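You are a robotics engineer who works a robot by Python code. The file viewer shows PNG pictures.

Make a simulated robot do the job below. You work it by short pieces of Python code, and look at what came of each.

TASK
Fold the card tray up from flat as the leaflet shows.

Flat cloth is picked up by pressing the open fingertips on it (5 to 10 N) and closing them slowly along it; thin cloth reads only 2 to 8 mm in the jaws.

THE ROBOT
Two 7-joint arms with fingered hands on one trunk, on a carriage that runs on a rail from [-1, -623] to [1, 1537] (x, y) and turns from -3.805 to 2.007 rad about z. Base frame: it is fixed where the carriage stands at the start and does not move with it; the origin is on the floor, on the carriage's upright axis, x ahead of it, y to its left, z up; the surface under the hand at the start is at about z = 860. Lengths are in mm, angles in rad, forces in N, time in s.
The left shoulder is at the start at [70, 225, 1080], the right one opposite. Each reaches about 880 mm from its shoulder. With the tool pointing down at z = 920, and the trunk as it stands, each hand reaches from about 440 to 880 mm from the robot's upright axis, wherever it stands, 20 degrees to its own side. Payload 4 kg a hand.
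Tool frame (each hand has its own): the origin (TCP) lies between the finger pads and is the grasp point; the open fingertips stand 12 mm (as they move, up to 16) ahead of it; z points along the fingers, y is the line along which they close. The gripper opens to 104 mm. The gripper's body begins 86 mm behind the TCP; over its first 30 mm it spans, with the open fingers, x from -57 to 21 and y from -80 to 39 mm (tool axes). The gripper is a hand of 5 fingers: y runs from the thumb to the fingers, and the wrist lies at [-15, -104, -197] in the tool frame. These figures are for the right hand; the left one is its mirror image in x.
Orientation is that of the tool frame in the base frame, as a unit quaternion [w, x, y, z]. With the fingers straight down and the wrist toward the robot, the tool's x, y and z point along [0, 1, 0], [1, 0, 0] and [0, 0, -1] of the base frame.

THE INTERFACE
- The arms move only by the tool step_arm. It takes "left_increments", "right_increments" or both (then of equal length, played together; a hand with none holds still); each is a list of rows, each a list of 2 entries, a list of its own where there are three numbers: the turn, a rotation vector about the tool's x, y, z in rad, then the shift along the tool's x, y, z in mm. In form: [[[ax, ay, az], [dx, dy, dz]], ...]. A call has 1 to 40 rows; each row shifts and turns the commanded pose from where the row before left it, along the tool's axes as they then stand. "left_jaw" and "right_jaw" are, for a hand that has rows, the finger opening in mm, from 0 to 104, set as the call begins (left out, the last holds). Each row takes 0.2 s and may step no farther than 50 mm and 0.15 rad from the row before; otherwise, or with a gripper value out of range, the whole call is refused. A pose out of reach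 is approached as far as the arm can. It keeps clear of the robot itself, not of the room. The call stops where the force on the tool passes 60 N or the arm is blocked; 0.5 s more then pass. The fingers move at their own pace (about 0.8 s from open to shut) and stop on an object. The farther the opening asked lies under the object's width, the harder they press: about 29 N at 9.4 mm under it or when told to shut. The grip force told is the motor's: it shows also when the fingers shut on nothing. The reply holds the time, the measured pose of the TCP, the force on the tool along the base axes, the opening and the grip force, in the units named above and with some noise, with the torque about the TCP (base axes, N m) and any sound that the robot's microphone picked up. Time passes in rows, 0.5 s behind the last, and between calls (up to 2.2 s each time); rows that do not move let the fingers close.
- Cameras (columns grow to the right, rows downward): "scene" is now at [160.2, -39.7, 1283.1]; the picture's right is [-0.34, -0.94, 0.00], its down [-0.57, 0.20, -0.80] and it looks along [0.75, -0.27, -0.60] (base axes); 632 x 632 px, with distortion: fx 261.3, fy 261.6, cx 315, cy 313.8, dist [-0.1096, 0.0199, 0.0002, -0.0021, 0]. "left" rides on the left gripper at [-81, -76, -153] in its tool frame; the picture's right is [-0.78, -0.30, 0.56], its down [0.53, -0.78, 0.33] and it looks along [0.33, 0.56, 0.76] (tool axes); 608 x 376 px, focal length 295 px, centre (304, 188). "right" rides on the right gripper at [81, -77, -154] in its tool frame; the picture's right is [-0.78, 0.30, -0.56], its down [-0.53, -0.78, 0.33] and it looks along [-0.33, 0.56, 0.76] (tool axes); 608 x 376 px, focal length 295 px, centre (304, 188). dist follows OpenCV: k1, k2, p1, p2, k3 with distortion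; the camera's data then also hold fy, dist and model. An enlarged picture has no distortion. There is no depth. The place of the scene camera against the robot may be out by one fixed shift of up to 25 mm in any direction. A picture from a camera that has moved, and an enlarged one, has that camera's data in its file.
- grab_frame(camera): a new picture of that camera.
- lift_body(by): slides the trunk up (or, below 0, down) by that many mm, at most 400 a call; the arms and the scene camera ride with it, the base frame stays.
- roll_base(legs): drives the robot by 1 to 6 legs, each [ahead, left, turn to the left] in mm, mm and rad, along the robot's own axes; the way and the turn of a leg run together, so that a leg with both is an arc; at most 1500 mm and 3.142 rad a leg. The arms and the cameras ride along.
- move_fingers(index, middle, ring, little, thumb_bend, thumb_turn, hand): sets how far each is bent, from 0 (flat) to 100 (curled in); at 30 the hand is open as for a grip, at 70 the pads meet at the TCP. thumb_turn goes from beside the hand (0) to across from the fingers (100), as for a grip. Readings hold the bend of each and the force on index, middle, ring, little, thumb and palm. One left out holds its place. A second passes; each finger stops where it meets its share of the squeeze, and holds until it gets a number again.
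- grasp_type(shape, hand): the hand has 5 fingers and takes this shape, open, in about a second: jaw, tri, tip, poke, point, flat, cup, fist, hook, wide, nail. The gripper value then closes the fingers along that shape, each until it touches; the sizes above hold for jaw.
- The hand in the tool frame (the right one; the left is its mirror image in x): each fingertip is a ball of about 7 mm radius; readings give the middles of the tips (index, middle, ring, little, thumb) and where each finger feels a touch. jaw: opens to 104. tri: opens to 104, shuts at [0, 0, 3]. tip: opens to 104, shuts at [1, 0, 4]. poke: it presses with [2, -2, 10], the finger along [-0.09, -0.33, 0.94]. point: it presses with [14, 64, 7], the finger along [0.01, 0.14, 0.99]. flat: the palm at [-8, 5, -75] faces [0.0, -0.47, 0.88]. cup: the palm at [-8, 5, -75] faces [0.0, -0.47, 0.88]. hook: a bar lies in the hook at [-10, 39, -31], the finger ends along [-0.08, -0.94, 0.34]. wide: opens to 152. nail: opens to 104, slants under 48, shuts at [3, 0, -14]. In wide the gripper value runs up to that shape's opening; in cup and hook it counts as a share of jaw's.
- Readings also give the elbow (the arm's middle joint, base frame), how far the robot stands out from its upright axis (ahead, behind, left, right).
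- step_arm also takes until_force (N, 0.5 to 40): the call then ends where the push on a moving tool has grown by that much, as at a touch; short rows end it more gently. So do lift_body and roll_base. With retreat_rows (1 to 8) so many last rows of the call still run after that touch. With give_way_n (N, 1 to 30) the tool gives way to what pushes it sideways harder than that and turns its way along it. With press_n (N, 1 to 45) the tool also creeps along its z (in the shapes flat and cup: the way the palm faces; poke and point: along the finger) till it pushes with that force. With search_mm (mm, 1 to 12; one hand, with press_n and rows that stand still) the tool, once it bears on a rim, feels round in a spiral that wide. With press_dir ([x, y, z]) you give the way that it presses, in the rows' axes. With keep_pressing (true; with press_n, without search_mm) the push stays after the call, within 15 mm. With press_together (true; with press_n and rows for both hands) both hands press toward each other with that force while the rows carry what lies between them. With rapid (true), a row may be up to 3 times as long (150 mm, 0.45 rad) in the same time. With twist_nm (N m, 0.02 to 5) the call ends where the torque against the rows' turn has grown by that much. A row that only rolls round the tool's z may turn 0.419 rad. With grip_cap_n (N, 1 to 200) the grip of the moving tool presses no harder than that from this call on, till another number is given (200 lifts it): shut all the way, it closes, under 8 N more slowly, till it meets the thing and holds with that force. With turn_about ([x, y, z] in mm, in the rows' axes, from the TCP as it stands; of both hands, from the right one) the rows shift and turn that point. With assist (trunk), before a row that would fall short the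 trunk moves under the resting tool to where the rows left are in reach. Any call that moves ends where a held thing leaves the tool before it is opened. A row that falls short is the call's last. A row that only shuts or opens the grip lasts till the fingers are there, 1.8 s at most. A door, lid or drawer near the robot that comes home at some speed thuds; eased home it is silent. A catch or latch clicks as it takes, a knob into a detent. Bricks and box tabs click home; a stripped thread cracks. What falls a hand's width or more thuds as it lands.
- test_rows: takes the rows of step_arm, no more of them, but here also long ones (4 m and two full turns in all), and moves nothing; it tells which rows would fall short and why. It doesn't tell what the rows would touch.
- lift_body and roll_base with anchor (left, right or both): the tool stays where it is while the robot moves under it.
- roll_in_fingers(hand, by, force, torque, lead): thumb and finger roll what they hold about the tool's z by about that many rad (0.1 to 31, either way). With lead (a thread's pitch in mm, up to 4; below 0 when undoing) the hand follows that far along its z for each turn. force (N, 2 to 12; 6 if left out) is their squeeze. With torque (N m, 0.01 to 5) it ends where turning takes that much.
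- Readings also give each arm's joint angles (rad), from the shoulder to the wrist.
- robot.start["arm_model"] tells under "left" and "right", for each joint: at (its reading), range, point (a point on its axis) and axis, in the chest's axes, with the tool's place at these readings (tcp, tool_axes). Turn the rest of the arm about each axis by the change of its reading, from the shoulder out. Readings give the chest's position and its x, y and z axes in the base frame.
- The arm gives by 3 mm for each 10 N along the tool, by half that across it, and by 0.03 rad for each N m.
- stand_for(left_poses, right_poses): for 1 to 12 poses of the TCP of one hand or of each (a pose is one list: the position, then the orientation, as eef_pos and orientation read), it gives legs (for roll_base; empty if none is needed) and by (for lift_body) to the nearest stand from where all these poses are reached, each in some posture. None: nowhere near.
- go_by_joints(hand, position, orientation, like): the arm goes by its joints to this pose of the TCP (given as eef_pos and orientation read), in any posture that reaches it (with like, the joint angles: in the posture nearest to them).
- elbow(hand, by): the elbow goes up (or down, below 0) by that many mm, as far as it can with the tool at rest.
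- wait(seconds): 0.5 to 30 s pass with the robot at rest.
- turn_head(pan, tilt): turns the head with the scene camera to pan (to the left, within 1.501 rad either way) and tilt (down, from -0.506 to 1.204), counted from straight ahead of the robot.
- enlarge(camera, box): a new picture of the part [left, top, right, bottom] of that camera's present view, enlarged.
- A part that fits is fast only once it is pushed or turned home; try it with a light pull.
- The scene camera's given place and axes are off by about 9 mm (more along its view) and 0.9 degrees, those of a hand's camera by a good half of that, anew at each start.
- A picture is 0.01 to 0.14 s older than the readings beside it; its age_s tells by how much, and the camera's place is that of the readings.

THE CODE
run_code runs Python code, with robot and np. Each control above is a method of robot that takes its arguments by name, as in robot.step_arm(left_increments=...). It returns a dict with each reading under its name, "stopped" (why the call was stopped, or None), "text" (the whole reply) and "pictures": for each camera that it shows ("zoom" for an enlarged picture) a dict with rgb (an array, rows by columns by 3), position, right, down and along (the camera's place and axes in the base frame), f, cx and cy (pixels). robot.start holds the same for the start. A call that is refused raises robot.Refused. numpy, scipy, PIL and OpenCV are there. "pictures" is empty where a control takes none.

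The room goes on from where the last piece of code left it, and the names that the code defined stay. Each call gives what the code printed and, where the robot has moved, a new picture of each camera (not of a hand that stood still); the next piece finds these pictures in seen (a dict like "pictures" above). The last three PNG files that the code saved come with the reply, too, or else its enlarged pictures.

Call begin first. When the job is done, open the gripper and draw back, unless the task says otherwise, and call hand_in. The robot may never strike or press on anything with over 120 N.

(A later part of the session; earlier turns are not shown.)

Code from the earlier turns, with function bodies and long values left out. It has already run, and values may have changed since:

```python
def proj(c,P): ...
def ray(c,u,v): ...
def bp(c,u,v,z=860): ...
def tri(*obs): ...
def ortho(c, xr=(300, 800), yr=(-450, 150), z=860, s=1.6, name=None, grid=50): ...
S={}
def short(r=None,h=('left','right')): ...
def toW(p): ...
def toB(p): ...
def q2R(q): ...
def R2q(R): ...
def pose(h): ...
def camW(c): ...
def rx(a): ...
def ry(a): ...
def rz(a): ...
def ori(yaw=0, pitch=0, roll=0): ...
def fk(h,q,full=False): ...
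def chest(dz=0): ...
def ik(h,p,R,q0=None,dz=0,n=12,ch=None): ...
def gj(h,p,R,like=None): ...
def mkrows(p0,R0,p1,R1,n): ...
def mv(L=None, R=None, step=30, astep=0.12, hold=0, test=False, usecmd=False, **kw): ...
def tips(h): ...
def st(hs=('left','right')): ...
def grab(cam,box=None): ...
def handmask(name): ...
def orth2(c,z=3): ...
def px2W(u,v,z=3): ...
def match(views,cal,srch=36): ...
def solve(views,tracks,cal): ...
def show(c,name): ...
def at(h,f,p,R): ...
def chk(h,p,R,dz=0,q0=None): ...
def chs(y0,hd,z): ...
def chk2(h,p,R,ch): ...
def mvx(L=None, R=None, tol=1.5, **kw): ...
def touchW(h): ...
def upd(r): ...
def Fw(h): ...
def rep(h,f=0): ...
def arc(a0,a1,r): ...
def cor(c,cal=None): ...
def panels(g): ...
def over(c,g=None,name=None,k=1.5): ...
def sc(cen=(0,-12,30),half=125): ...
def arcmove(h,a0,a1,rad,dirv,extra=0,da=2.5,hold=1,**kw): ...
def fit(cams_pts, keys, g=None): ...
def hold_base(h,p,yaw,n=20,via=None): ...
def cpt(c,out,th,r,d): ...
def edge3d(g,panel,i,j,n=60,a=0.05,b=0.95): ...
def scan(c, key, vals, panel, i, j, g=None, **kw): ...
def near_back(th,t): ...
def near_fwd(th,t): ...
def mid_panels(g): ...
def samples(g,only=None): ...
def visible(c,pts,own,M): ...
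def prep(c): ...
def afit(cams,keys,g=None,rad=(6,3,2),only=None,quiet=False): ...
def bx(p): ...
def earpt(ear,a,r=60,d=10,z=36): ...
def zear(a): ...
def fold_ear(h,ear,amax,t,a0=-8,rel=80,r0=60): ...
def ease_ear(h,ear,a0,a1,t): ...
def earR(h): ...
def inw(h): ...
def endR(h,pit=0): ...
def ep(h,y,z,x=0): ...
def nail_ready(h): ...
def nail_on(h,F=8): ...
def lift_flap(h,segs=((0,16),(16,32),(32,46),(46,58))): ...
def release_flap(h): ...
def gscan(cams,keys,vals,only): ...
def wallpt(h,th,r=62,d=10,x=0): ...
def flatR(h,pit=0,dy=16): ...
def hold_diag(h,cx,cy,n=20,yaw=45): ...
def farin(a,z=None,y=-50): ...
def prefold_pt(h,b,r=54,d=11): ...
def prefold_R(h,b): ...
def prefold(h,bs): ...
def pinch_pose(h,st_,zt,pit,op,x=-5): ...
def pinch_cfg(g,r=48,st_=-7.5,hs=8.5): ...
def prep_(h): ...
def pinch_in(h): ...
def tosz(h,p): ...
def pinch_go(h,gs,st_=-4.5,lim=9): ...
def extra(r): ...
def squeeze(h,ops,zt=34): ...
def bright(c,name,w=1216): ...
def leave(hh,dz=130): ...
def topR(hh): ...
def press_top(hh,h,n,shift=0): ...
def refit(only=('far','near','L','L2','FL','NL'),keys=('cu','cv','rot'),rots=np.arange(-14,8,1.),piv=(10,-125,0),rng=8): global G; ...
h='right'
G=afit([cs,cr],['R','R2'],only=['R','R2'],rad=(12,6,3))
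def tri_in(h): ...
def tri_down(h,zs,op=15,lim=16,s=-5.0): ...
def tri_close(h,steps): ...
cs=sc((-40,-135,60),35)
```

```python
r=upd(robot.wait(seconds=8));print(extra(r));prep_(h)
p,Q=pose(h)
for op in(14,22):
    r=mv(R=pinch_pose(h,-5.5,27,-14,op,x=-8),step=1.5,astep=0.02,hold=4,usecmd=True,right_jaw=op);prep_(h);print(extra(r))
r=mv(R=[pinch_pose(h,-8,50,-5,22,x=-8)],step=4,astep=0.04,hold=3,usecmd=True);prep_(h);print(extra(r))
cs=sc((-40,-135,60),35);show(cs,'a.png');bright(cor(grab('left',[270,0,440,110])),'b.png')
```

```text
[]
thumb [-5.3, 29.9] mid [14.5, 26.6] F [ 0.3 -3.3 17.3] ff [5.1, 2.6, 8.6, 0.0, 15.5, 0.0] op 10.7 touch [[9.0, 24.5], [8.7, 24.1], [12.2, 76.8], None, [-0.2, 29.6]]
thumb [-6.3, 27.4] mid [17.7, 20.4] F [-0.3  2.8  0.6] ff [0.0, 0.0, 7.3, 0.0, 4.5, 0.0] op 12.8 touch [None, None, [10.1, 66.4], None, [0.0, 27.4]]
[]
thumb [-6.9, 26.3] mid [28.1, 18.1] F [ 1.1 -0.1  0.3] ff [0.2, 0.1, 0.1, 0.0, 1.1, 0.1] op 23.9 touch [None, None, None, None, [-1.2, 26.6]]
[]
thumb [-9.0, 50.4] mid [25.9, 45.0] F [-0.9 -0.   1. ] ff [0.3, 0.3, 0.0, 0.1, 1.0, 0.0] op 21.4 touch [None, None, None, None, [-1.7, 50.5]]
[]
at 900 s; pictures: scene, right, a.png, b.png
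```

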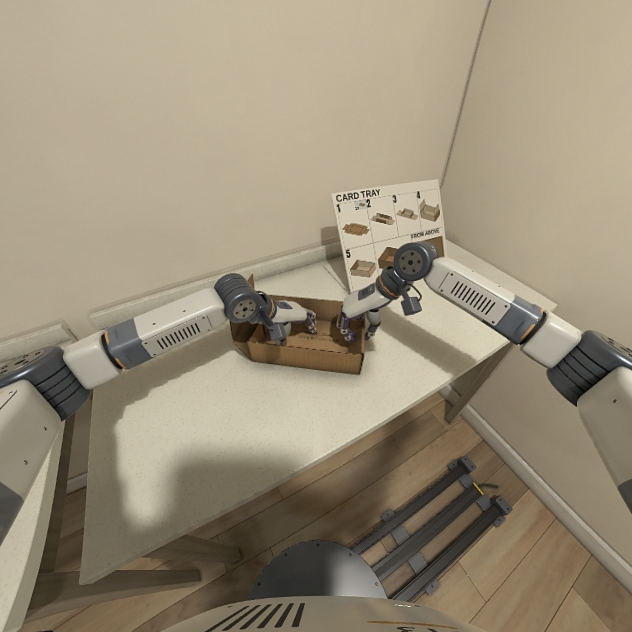

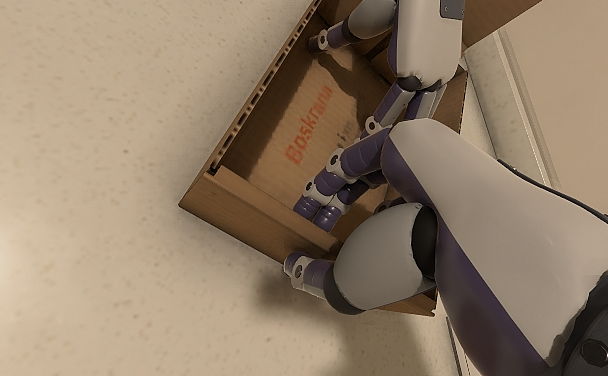

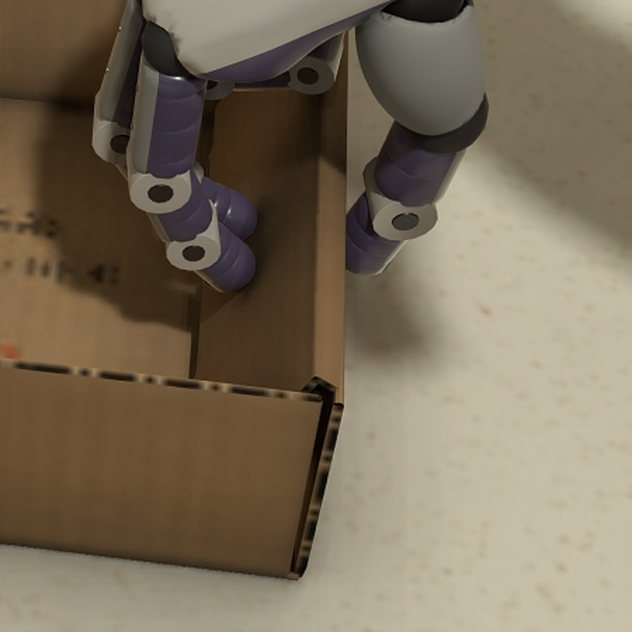

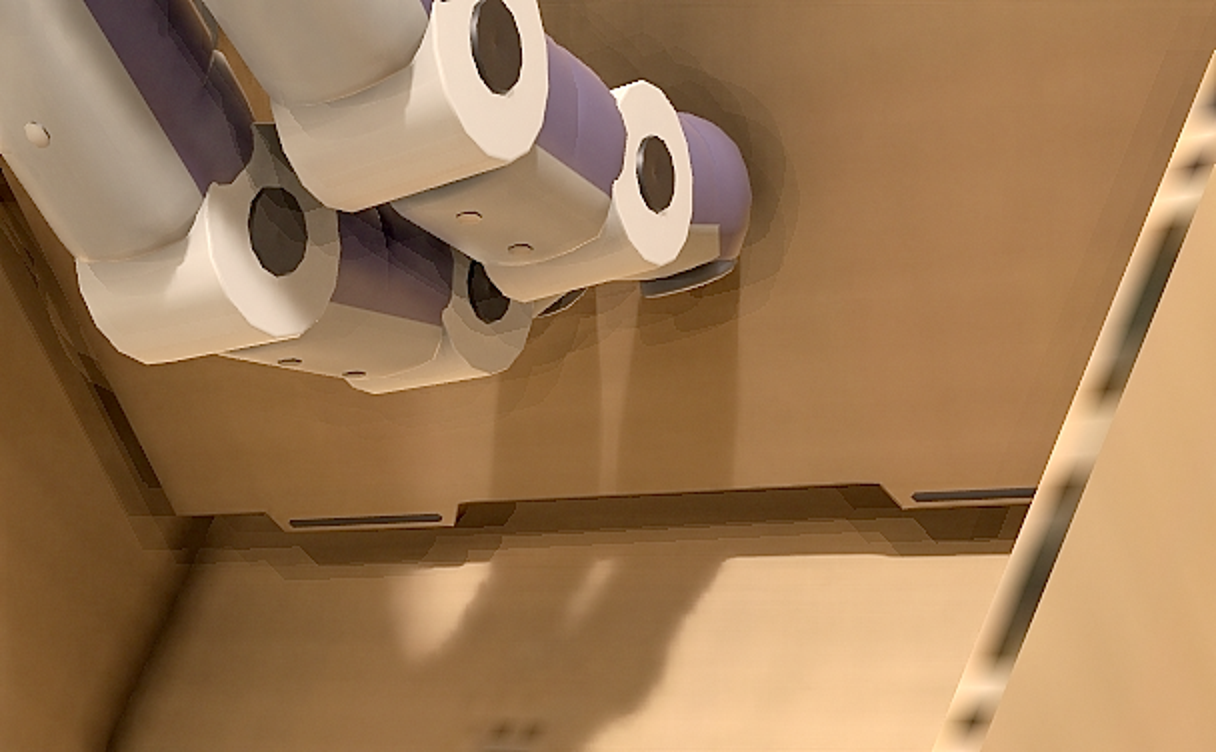

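```python
r=mvx(R=pinch_pose(h,-5.5,56,8,22,x=-8),step=3,astep=0.04);prep_(h)
r=mv(R=pinch_pose(h,-5,54,18,13,x=-8),step=3,astep=0.04,hold=3,usecmd=True,right_jaw=13);prep_(h)
def tri_down(h,zs,op=13,lim=16,s=-5.0,pit=18):
    K=h[0].upper()
    for z in zs:
        r=mv(**{K:pinch_pose(h,s,z,pit,op,x=-8)},step=1.5,hold=3,usecmd=True);print(z,end=' ');prep_(h)
        if extra(r):print('   ',extra(r))
        if Fw(h)[2]>lim or r['stopped'] or extra(r):break
    return z
z=tri_down(h,[50,46,43,40,37,34,31,28,25],lim=20)
print(S['right_fingertips'],S['right_bend'])
cs=sc((-40,-135,60),35);show(cs,'a.png');bright(cor(grab('left',[270,0,440,110])),'b.png')
```

```text
thumb [-6.6, 56.7] mid [31.3, 61.5] F [ 0.8 -2.7 -0.9] ff [0.0, 0.0, 0.1, 0.0, 3.0, 0.1] op 21.2 touch [None, None, None, None, [-1.2, 55.6]]
thumb [-4.8, 55.1] mid [21.8, 65.1] F [-0.  -3.  -0.3] ff [1.1, 0.0, 0.1, 0.0, 4.5, 0.1] op 11.3 touch [[15.1, 61.1], None, None, None, [0.8, 55.7]]
50 thumb [-7.0, 49.5] mid [22.4, 59.4] F [-0.5 -1.6  1.8] ff [0.5, 0.1, 0.1, 0.1, 2.7, 0.0] op 12.4 touch [[14.4, 55.9], None, None, None, [-1.2, 50.1]]
46 thumb [-8.0, 45.6] mid [22.9, 54.6] F [ 0.3 -3.   0.5] ff [0.8, 0.0, 0.0, 0.0, 2.7, 0.0] op 13.5 touch [[16.0, 52.3], None, None, None, [-1.0, 46.0]]
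43 thumb [-5.2, 43.6] mid [23.2, 53.1] F [-0.8 -2.2  1.2] ff [0.7, 0.1, 0.0, 0.0, 2.9, 0.0] op 11.8 touch [[15.8, 50.0], None, None, None, [1.5, 43.6]]
40 thumb [-8.5, 39.5] mid [19.9, 49.1] F [ 0.7 -2.5  2.3] ff [0.6, 0.0, 0.0, 0.0, 3.3, 0.0] op 13.2 touch [[11.7, 46.7], None, None, None, [-1.6, 39.7]]
37 thumb [-6.6, 39.5] mid [19.2, 48.2] F [-0.3 -3.2  2.3] ff [0.5, 0.0, 0.8, 0.1, 3.6, 0.1] op 12.7 touch [[12.4, 46.9], None, [0.9, 81.9], None, [-1.7, 38.9]]
34 thumb [-5.4, 37.6] mid [20.5, 46.6] F [-1.  -4.9  5.9] ff [0.8, 0.1, 4.9, 0.0, 5.7, 0.0] op 13.1 touch [[13.6, 44.5], None, [5.3, 79.7], None, [-0.5, 37.0]]
31 thumb [-6.0, 36.4] mid [18.7, 45.0] F [-0.2 -5.7  9.9] ff [0.6, 0.1, 7.0, 0.0, 8.9, 0.0] op 13.1 touch [[11.5, 43.3], None, [5.4, 79.0], None, [-0.7, 37.5]]
STOPPED: stopped in row 5 (right hand): the held thing left the tool; the commanded pose is now the measured one
28 thumb [-6.8, 38.0] mid [21.9, 47.2] F [-2.2 -4.6  5.7] ff [0.0, 0.1, 6.3, 0.0, 1.1, 0.1] op 14.0 touch [None, None, [8.5, 78.2], None, [0.9, 38.0]]
    ['stopped in row 5 (right hand): the held thing left the tool; the commanded pose is now the measured one']
[[8.4, 12.6, 4.1], [-8.5, 13.9, 4.3], [-25.2, -7.8, -52.9], [-36.0, -7.5, -62.0], [0.0, -16.2, 3.5]] [65.0, 65.0, 94.0, 96.0, 65.0, 100.0]
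at 918 s; pictures: scene, right, a.png, b.png
```

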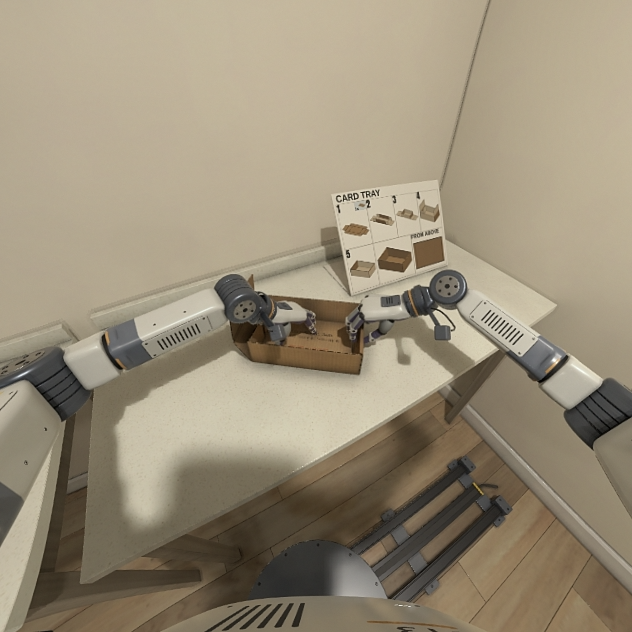

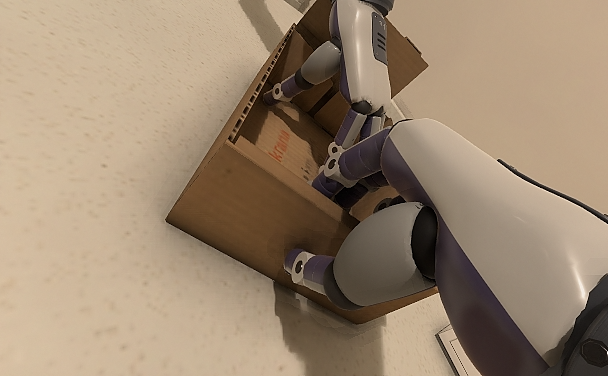

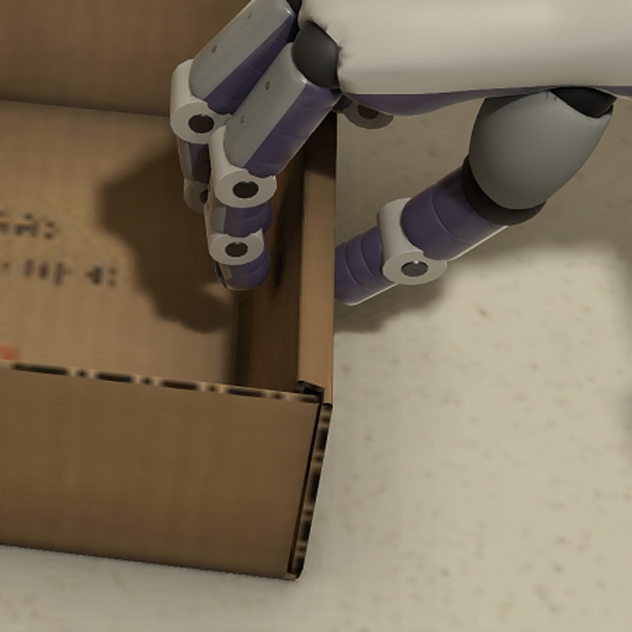

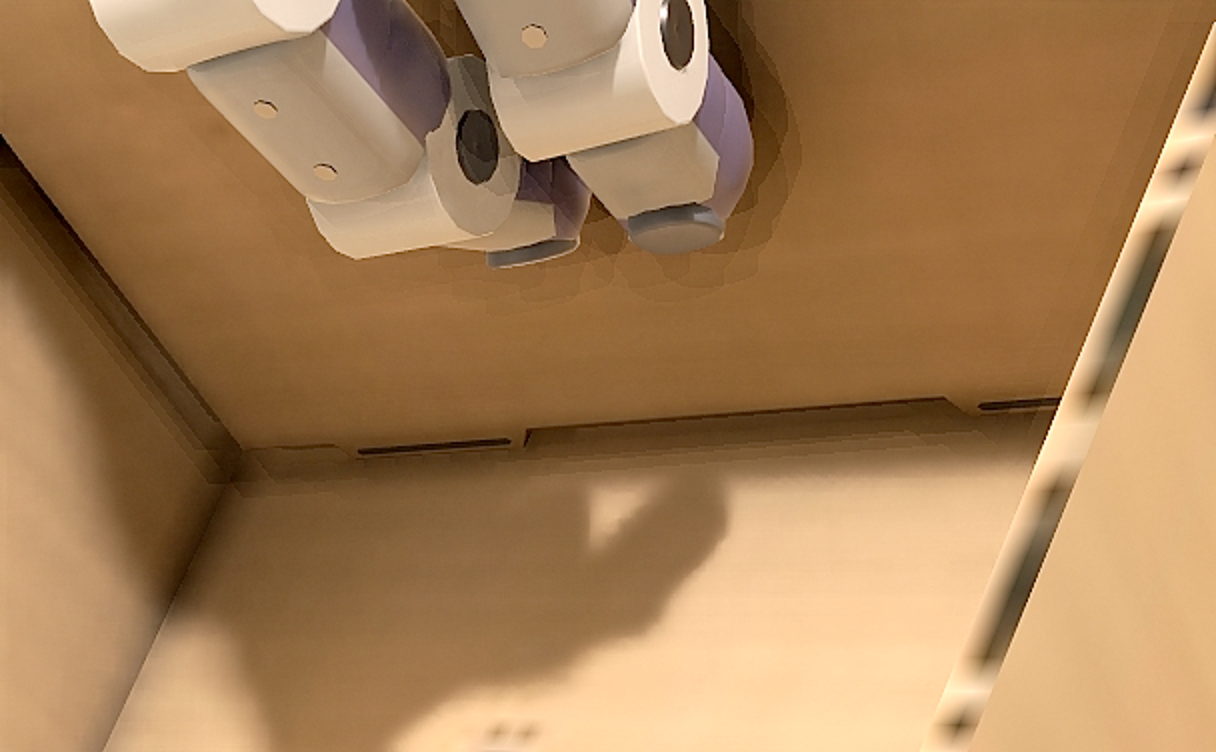

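```python
def close_press(h,steps):
    K=h[0].upper()
    for op,sh,dz in steps:
        p,Q=pose(h)
        r=mv(**{K:(p-inw(h)*sh+[0,0,dz],None)},step=1,hold=4,**{h+'_jaw':op});print(op,'grip',S[h+'_grip_force'],end=' ');prep_(h);print('   ',extra(r))
        if extra(r):break
close_press(h,[(9,1.0,-1.5),(5,1.0,-1.0),(1.5,0,-1)])
cs=sc((-40,-135,60),35);show(cs,'a.png');bright(cor(grab('left',[270,0,440,110])),'b.png')
```

```text
9 grip 8.9 thumb [-6.5, 38.2] mid [15.9, 46.7] F [-0.2 -4.7  5.6] ff [2.2, 1.7, 4.0, 0.0, 9.2, 0.0] op 12.3 touch [[11.2, 44.8], [10.5, 46.8], [1.5, 81.4], None, [-0.8, 40.0]]
    []
5 grip 13.2 thumb [-5.7, 37.9] mid [14.9, 44.3] F [-2.4 -3.9  6. ] ff [3.9, 3.2, 7.1, 0.0, 14.4, 0.0] op 9.4 touch [[9.6, 43.9], [8.8, 44.1], [2.7, 79.5], None, [0.7, 38.0]]
    []
1.5 grip 28.9 thumb [-4.7, 38.1] mid [13.2, 43.9] F [-1.  -3.8  7.6] ff [10.6, 10.0, 8.3, 0.0, 28.0, 0.0] op 7.3 touch [[8.8, 43.1], [8.4, 43.7], [4.0, 78.5], None, [-0.4, 37.4]]
    []
at 922 s; pictures: scene, right, a.png, b.png
```

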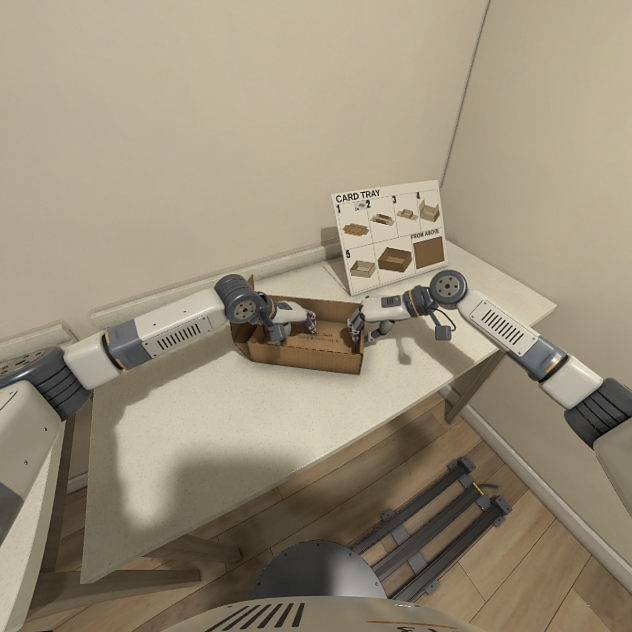

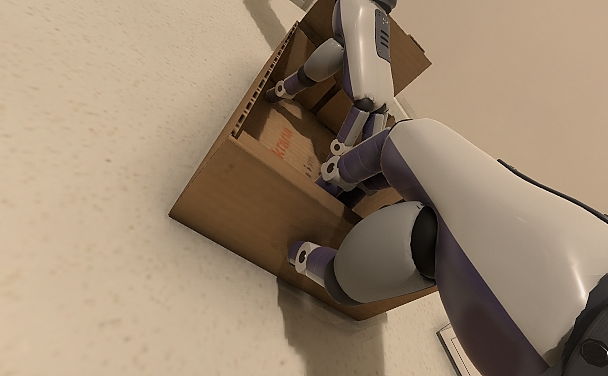

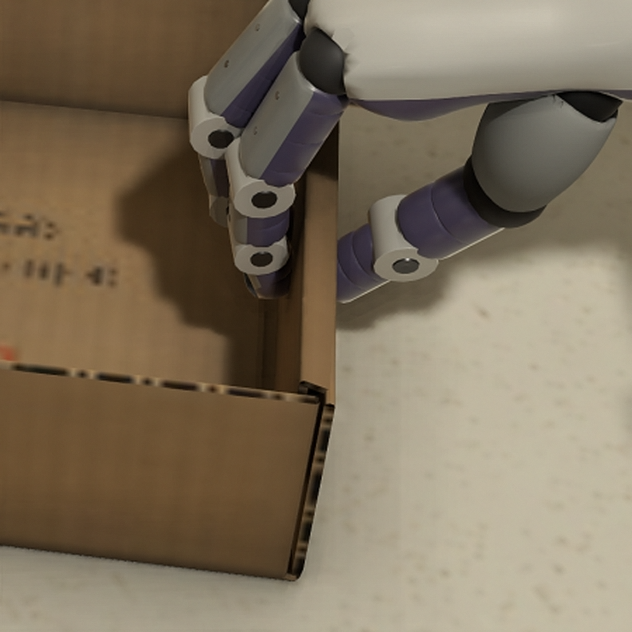

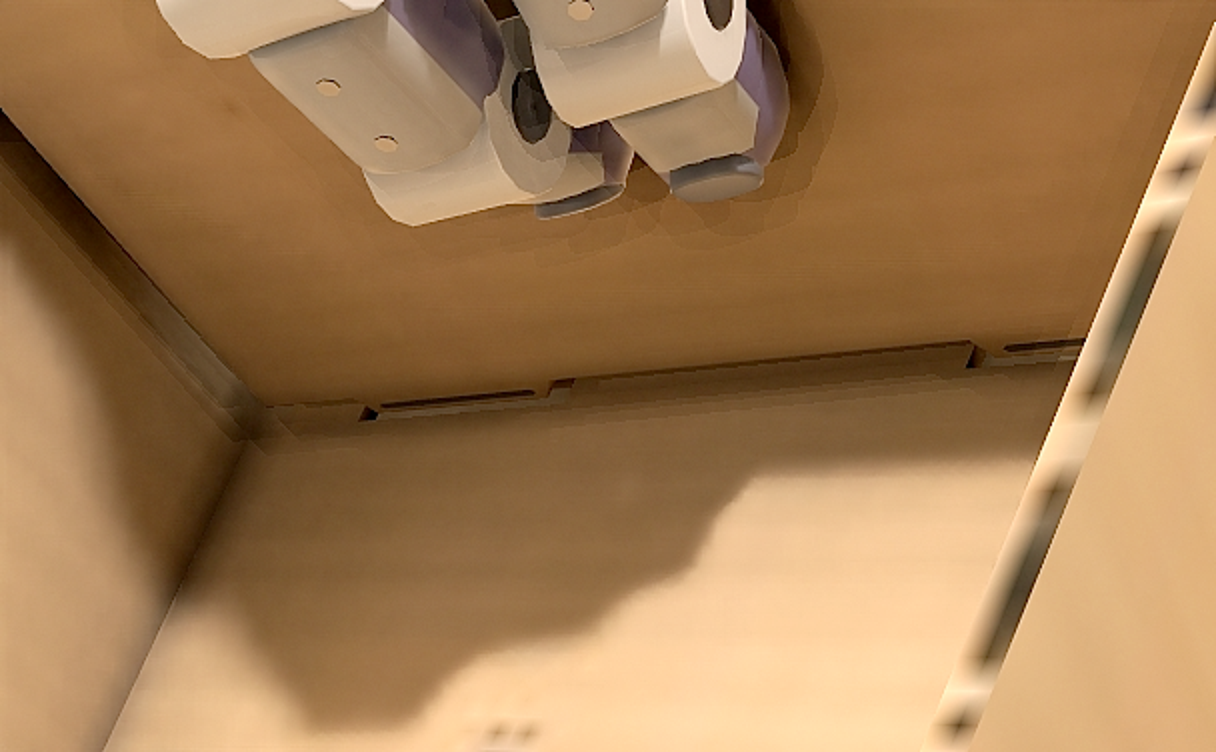

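```python
close_press(h,[(9.5,-0.5,-0.5)])
bright(cor(grab('left',[290,35,440,85])),'a.png')
close_press(h,[(13,-1,-2)])
bright(cor(grab('left',[290,35,440,85])),'b.png')
```

```text
9.5 grip 4.0 thumb [-6.1, 35.5] mid [14.6, 44.4] F [-1.2 -2.   6.3] ff [0.4, 1.0, 5.9, 0.0, 6.8, 0.0] op 10.9 touch [[10.1, 43.7], [9.4, 43.8], [4.4, 78.4], None, [-0.8, 36.1]]
    []
13 grip 0.1 thumb [-5.3, 36.2] mid [18.9, 44.2] F [-0.3 -4.4  8.7] ff [0.0, 0.0, 9.1, 0.0, 1.7, 0.0] op 12.3 touch [None, None, [6.8, 78.8], None, [1.3, 35.9]]
    []
at 928 s; pictures: scene, right, a.png, b.png
```

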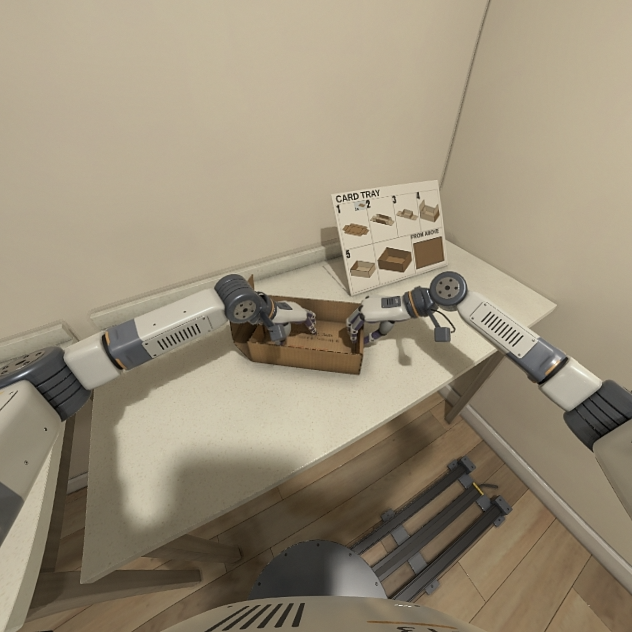

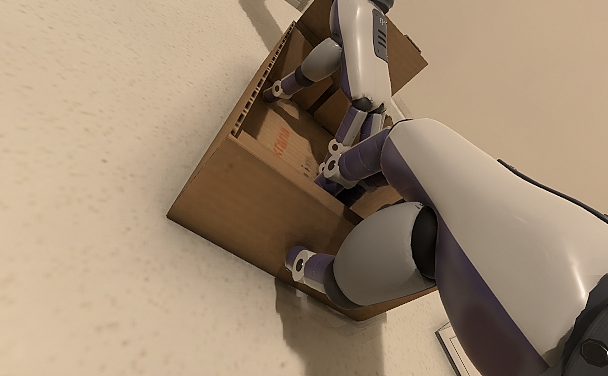

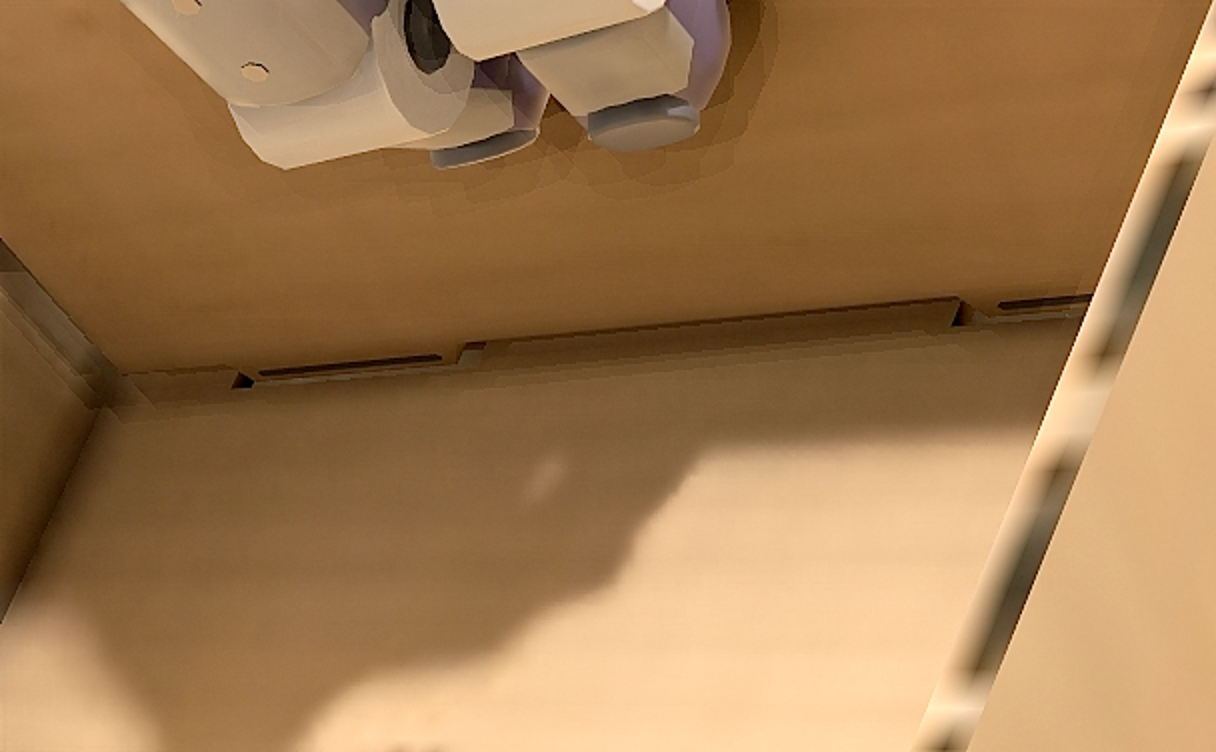

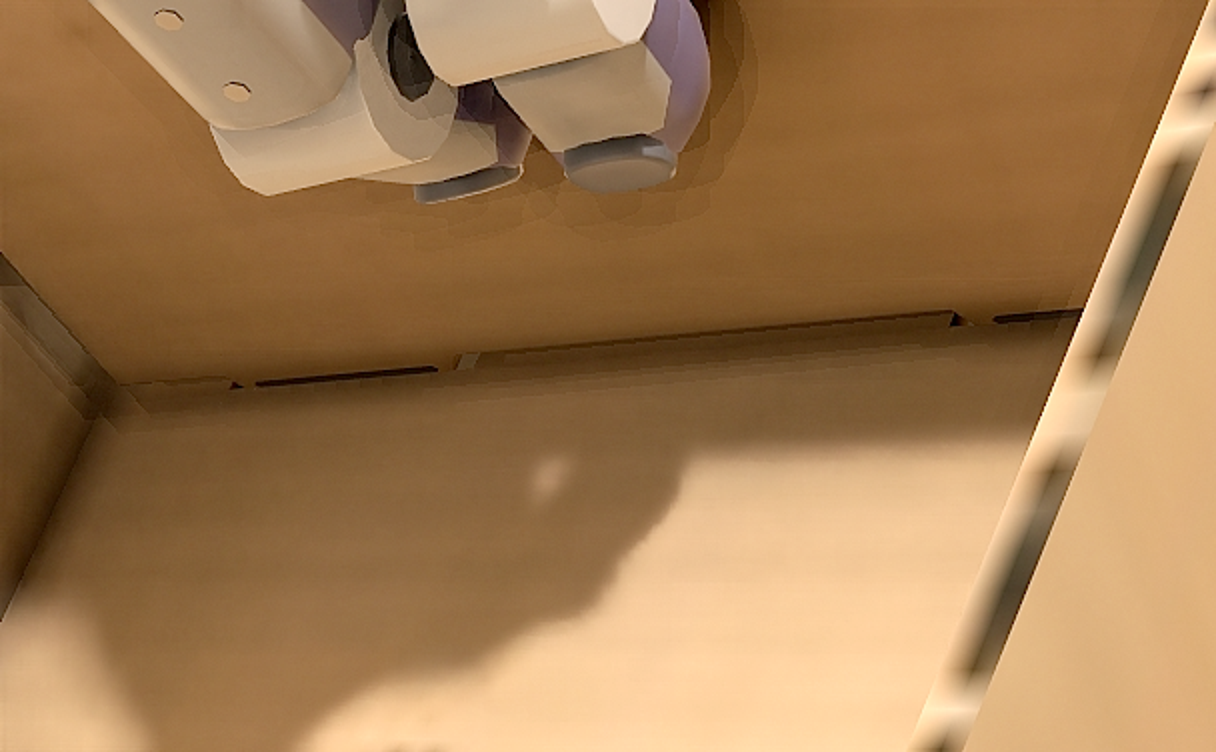

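```python
for k in range(5):
    p,Q=pose(h)
    r=mv(R=(p+[0,0,-2],None),step=1,hold=3);prep_(h);print('   ',extra(r))
    if Fw(h)[2]>21 or extra(r):break
r=upd(robot.wait(seconds=10));prep_(h);print(extra(r))
bright(cor(grab('left',[290,35,440,85])),'b.png');cs=sc((-40,-135,60),35);show(cs,'a.png')
```

```text
thumb [-5.4, 35.8] mid [18.8, 43.8] F [-1.1 -4.8 12. ] ff [0.0, 0.0, 11.1, 0.0, 2.3, 0.1] op 13.0 touch [None, None, [7.7, 79.1], None, [1.1, 35.8]]
    []
thumb [-6.5, 37.6] mid [17.7, 45.6] F [-1.6 -4.  13.3] ff [0.1, 0.0, 12.6, 0.0, 3.1, 0.0] op 13.2 touch [None, None, [6.8, 80.4], None, [-1.0, 37.7]]
    ['heard: click, click']
thumb [-7.6, 38.4] mid [17.6, 45.5] F [-1.3 -4.7 13.2] ff [0.0, 0.1, 13.9, 0.0, 3.0, 0.0] op 13.7 touch [None, None, [5.6, 79.9], None, [-1.6, 38.6]]
[]
at 940 s; pictures: scene, b.png, a.png
```

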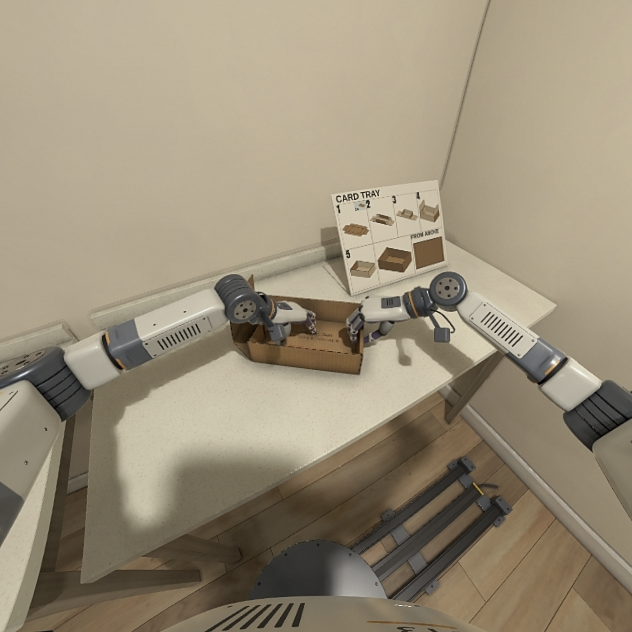

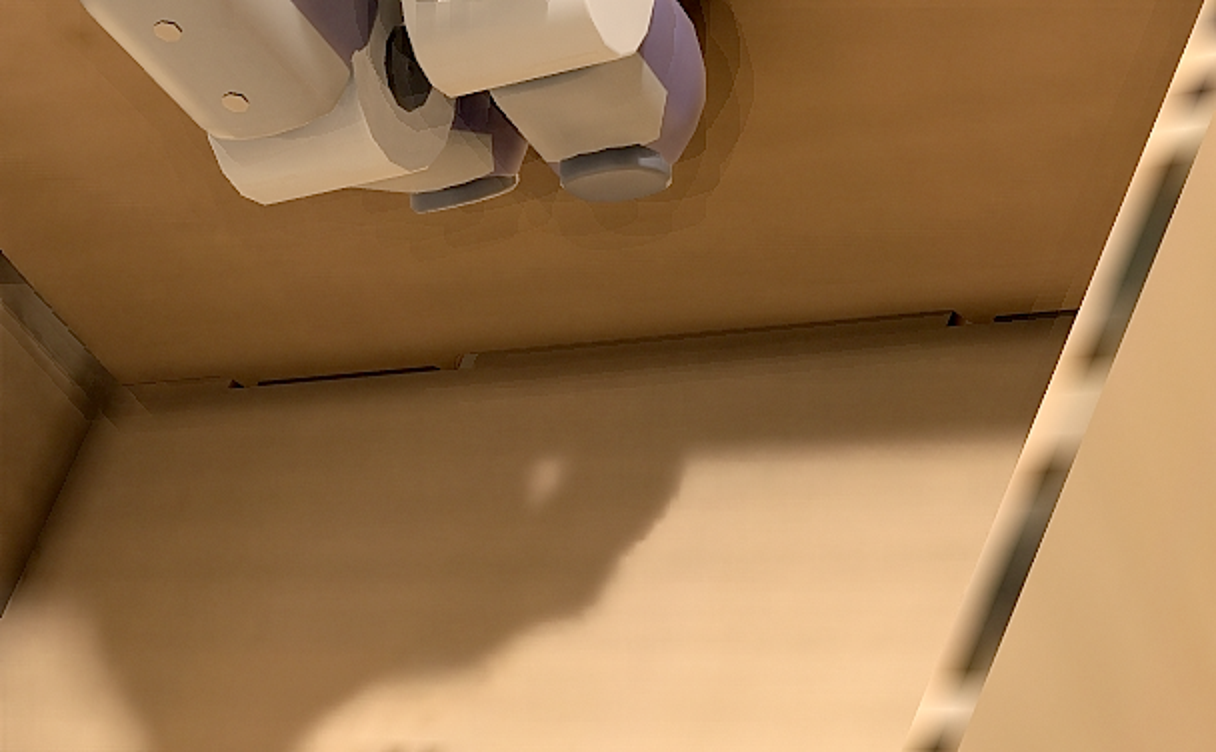

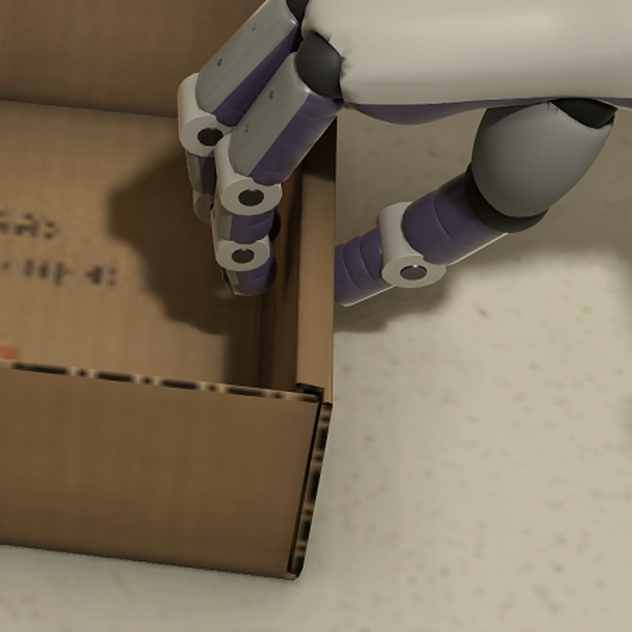

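```python
def let_go(h):
    K=h[0].upper()
    r=mv(**{K:(None,None)},hold=3,**{h+'_jaw':32});print(extra(r))
    p,Q=pose(h)
    for k in range(2):
        r=mv(**{K:(p+[0,0,22],None)},step=3,hold=2);print(extra(r))
        if not r['stopped']:break
    prep_(h)
    p,Q=pose(h);r=mv(**{K:(p+[0,0,90],None)},step=15,hold=1);print(extra(r))
let_go(h)
r=upd(robot.wait(seconds=5));print(extra(r))
bright(cor(grab('left',[290,35,440,85])),'b.png');cs=sc((-20,-135,50),45);show(cs,'a.png')
```

```text
[]
[]
thumb [-14.9, 45.0] mid [30.1, 60.0] F [-0.1  0.3  0.5] ff [0.1, 0.1, 0.0, 0.0, 0.0, 0.0] op 32.4 touch []
[]
[]
at 952 s; pictures: scene, right, b.png, a.png
```

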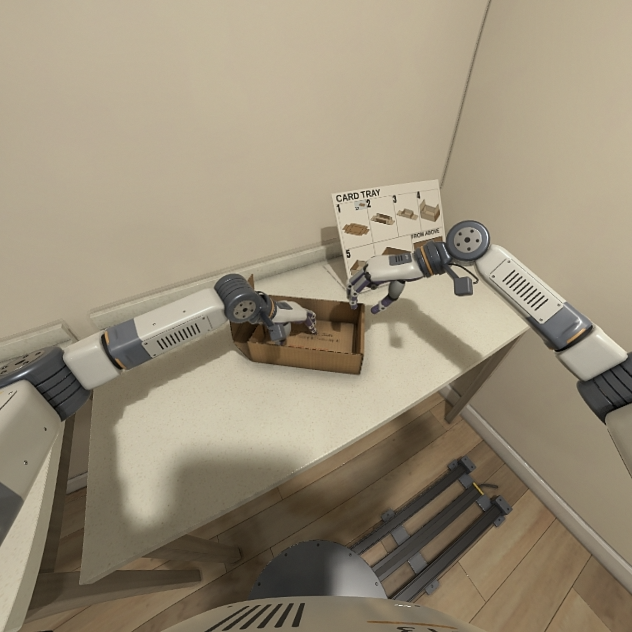

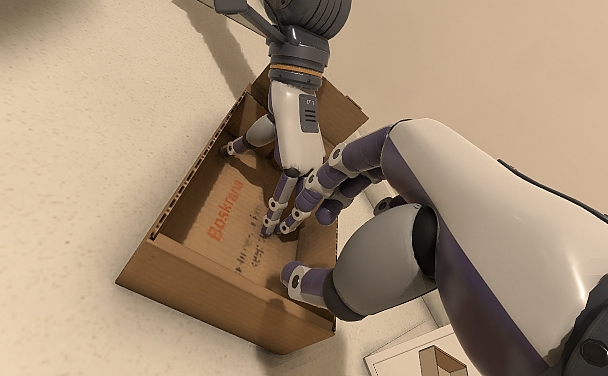

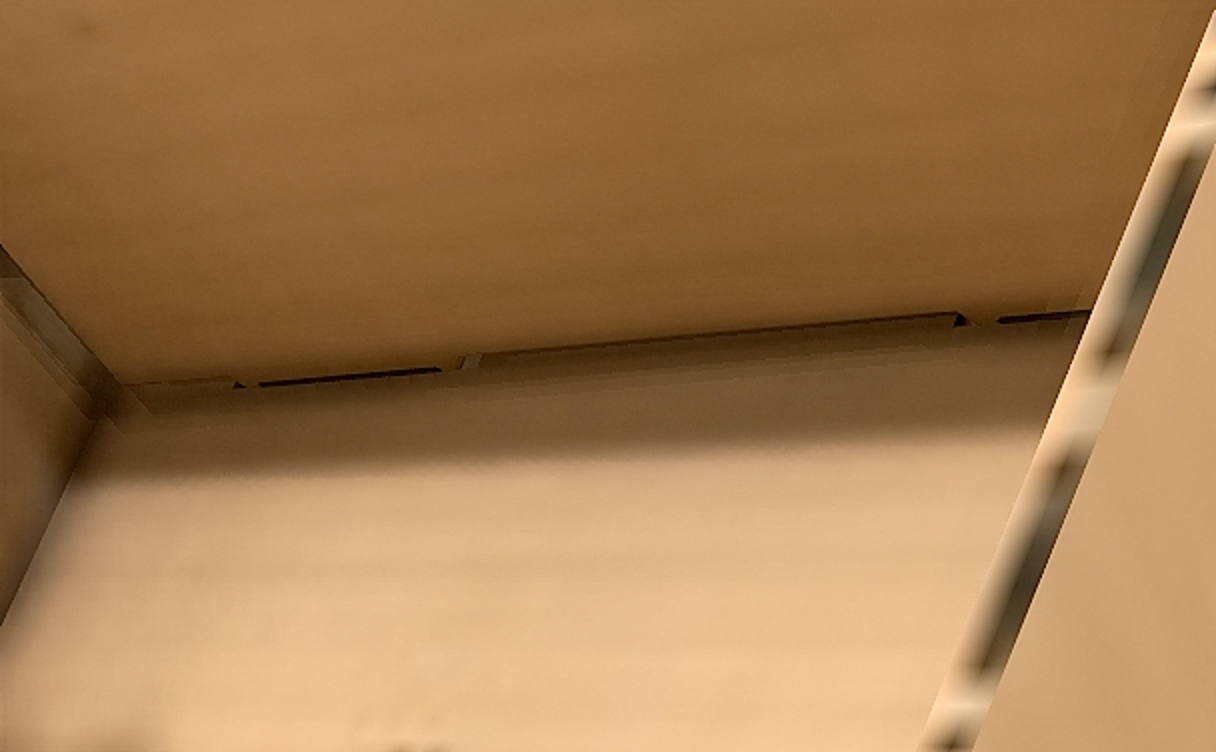

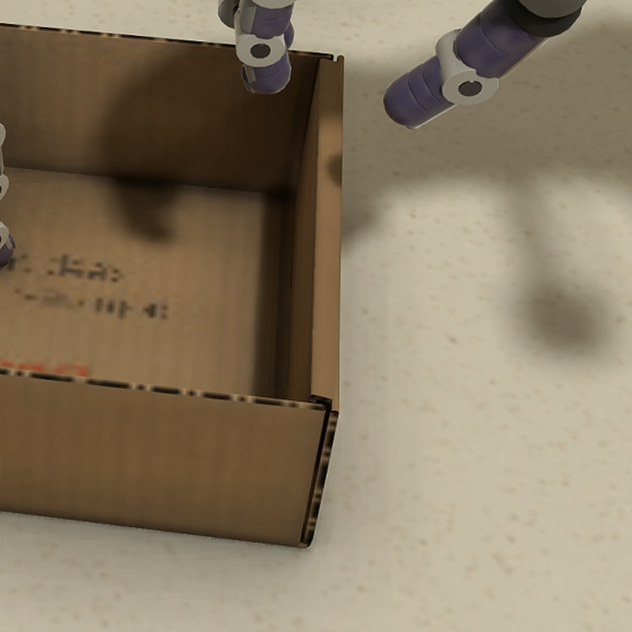

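```python
G.update(R=90,R1=88,R2=91,FR=90,NR=90)
leave('left',190)
r=mvx(L=([-20,270,230],ori(-80,-8)),R=([-20,-150,200],ori(60,0)))
r=upd(robot.roll_base(legs=[[0,0,-0.09]]));print(r['stopped'],r['robot x, y, heading']);st()
r=upd(robot.grasp_type(shape='flat',hand='left'))
r=upd(robot.grasp_type(shape='wide',hand='right'));r=mv(R=(None,None),hold=14,right_jaw=104);print(S['right_fingertips'])
cs=sc();G=afit([cs,cor(grab('right'))],['cu','cv','rot','L','L2'],only=['far','near','L','L2','FL','NL','R']);over(cs,name='a.png')
```

```text
None [-0.9, 50.9, -0.591]
left p [10.7, 216.9, 232.3] y [0.08, -0.99, -0.14] z [-0.01, 0.14, -0.99] F [0.4, -0.2, 0.9] ff [0.0, 0.1, 0.0, 0.1, 0.0, 0.0] open 103.8 q [1.44, 0.83, -1.0, 1.24, 1.78, -1.74, -1.01]
right p [-27.4, -198.5, 198.6] y [0.58, 0.82, 0.0] z [-0.0, 0.0, -1.0] F [0.6, -0.5, -0.3] ff [0.0, 0.0, 0.0, 0.0, 0.1, 0.0] open 32.4 q [1.32, 0.75, -1.06, 1.82, 1.44, -1.29, 0.04]
[[5.5, 58.3, 1.5], [-11.0, 58.1, 3.9], [-27.6, 59.7, -0.4], [-42.7, 55.4, -17.9], [0.7, -59.4, 2.0]]
{'cu': 10.4, 'cv': -11.0, 'rot': -3.1, 'L': 67.8, 'L2': 19.5} n 294 med 0.63
at 966 s; pictures: scene, right, left, a.png
```

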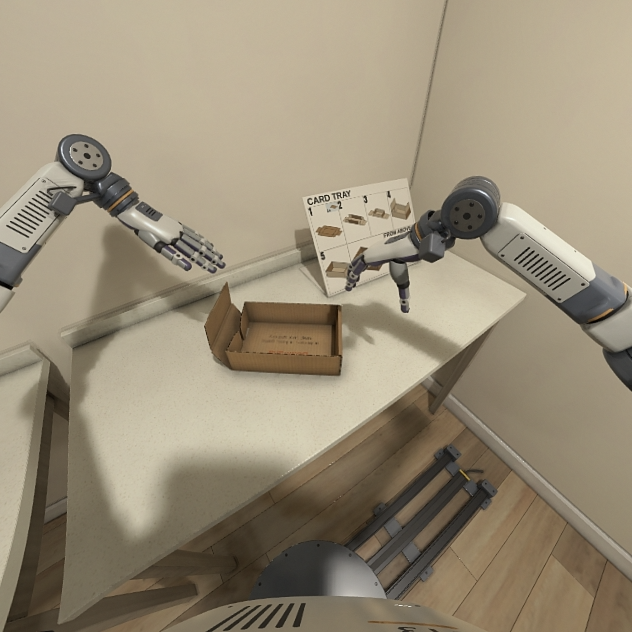

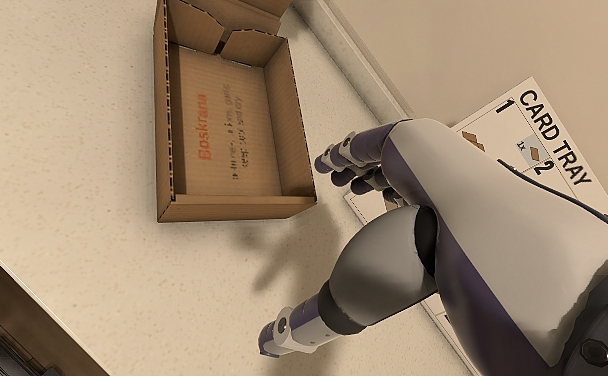

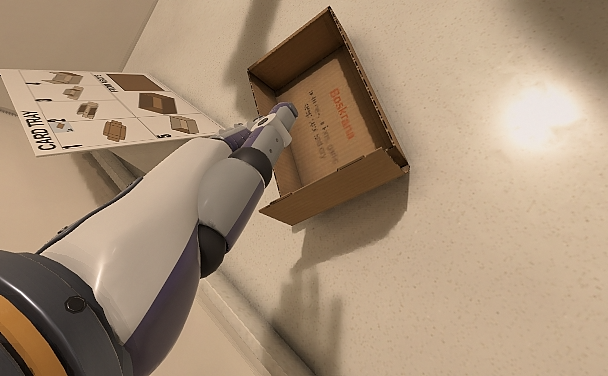

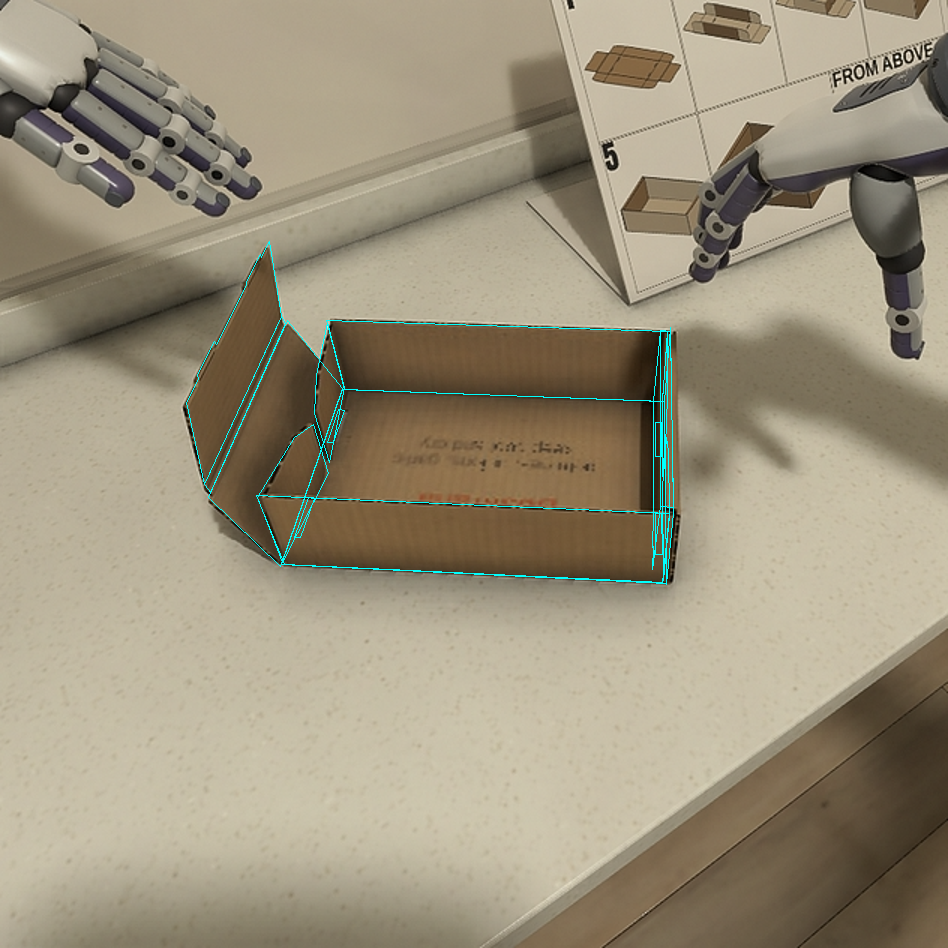

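```python
hold_diag('right',-10,-38,24,yaw=42)
h='left'
def prefold_pt(h,b,r=28,d=12):
    t=np.radians(b);s=r*np.sin(t)-d*np.cos(t);z=78+r*np.cos(t)+d*np.sin(t)
    return ep(h,124.5-s,z)
def prefold_R(h,b): return flatR(h,float(np.interp(b,[60,125],[-8,-24])),8)
w=[at(h,1,ep(h,195,200),prefold_R(h,30)),at(h,1,ep(h,185,106),prefold_R(h,30))]
t=mv(L=w+[at(h,1,prefold_pt(h,b),prefold_R(h,b)) for b in(30,60,90,115)],test=True)
if 'short' not in t['text']:
    r=mvx(L=w);rep(h,1)
    for seg in [[15],[28,40],[52,62],[72,82],[92,100],[108,115]]:
        r=mv(L=[at(h,1,prefold_pt(h,b),prefold_R(h,b)) for b in seg],step=6,astep=0.05,hold=2,usecmd=True);print(seg[-1],end=' ');prep_(h)
        if r['stopped'] or sum(S[h+'_finger forces'])>13: break
cs=sc((0,120,60),60);show(cs,'a.png');show(cor(grab('right')),'b.png')
```

```text
[[ 40.59  -8.46  21.63]
 [ 50.84 -21.4   19.28]
 [ 62.43 -33.35  23.67]
 [ 68.27 -47.97  41.14]
 [-47.94 -86.12  18.83]]
right tip [41.8 -7.5 12.6] F [-5.  -6.7 25.4] ff [0.0, 14.0, 0.1, 0.1, 11.9, 0.0] touch [None, [52.6, -16.4, 2.6], None, None, [-52.0, -87.7, 1.4]]
every row is in reach
left fingertips at the last pose, as now bent (base frame): [[579.0, -114.0, 942.0], [593.0, -134.0, 935.0], [615.0, -139.0, 943.0], [643.0, -136.0, 962.0], [566.0, -78.0, 980.0]]
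left tip [ 19.3 173.5 105. ] F [-0.6  0.3  1.2] ff [0.0, 0.0, 0.0, 0.0, 0.1, 0.0] touch None
15 thumb [-35.2, 141.0] mid [2.1, 106.9] F [-0.8  0.1 -0.4] ff [0.0, 0.4, 0.0, 0.0, 0.1, 0.0] op 0.0 touch [None, [10.4, 105.3], None, None, None]
40 thumb [-22.9, 140.3] mid [16.9, 112.7] F [0.4 1.4 1.1] ff [0.1, 1.2, 0.0, 0.0, 0.0, 0.1] op 0.0 touch [None, [26.3, 110.1], None, None, None]
62 thumb [-13.6, 130.2] mid [26.0, 98.2] F [0.4 1.  3.9] ff [0.0, 3.2, 0.1, 0.0, 0.0, 0.0] op 0.0 touch [None, [28.7, 93.4], None, None, None]
82 thumb [-3.6, 133.0] mid [29.1, 94.5] F [ 1.2 -0.4  4.1] ff [0.1, 3.9, 0.0, 0.1, 0.1, 0.0] op 0.0 touch [None, [33.8, 91.3], None, None, None]
100 thumb [6.2, 127.4] mid [35.7, 86.2] F [0.9 1.8 3.7] ff [0.0, 2.9, 0.1, 0.1, 0.1, 0.1] op 0.0 touch [None, [35.9, 79.9], None, None, None]
115 thumb [10.3, 121.2] mid [40.2, 78.2] F [ 0.6 -0.8  3.2] ff [0.0, 3.2, 0.0, 0.0, 0.0, 0.1] op 0.0 touch [None, [39.2, 72.6], None, None, None]
at 988 s; pictures: scene, right, left, a.png, b.png
```

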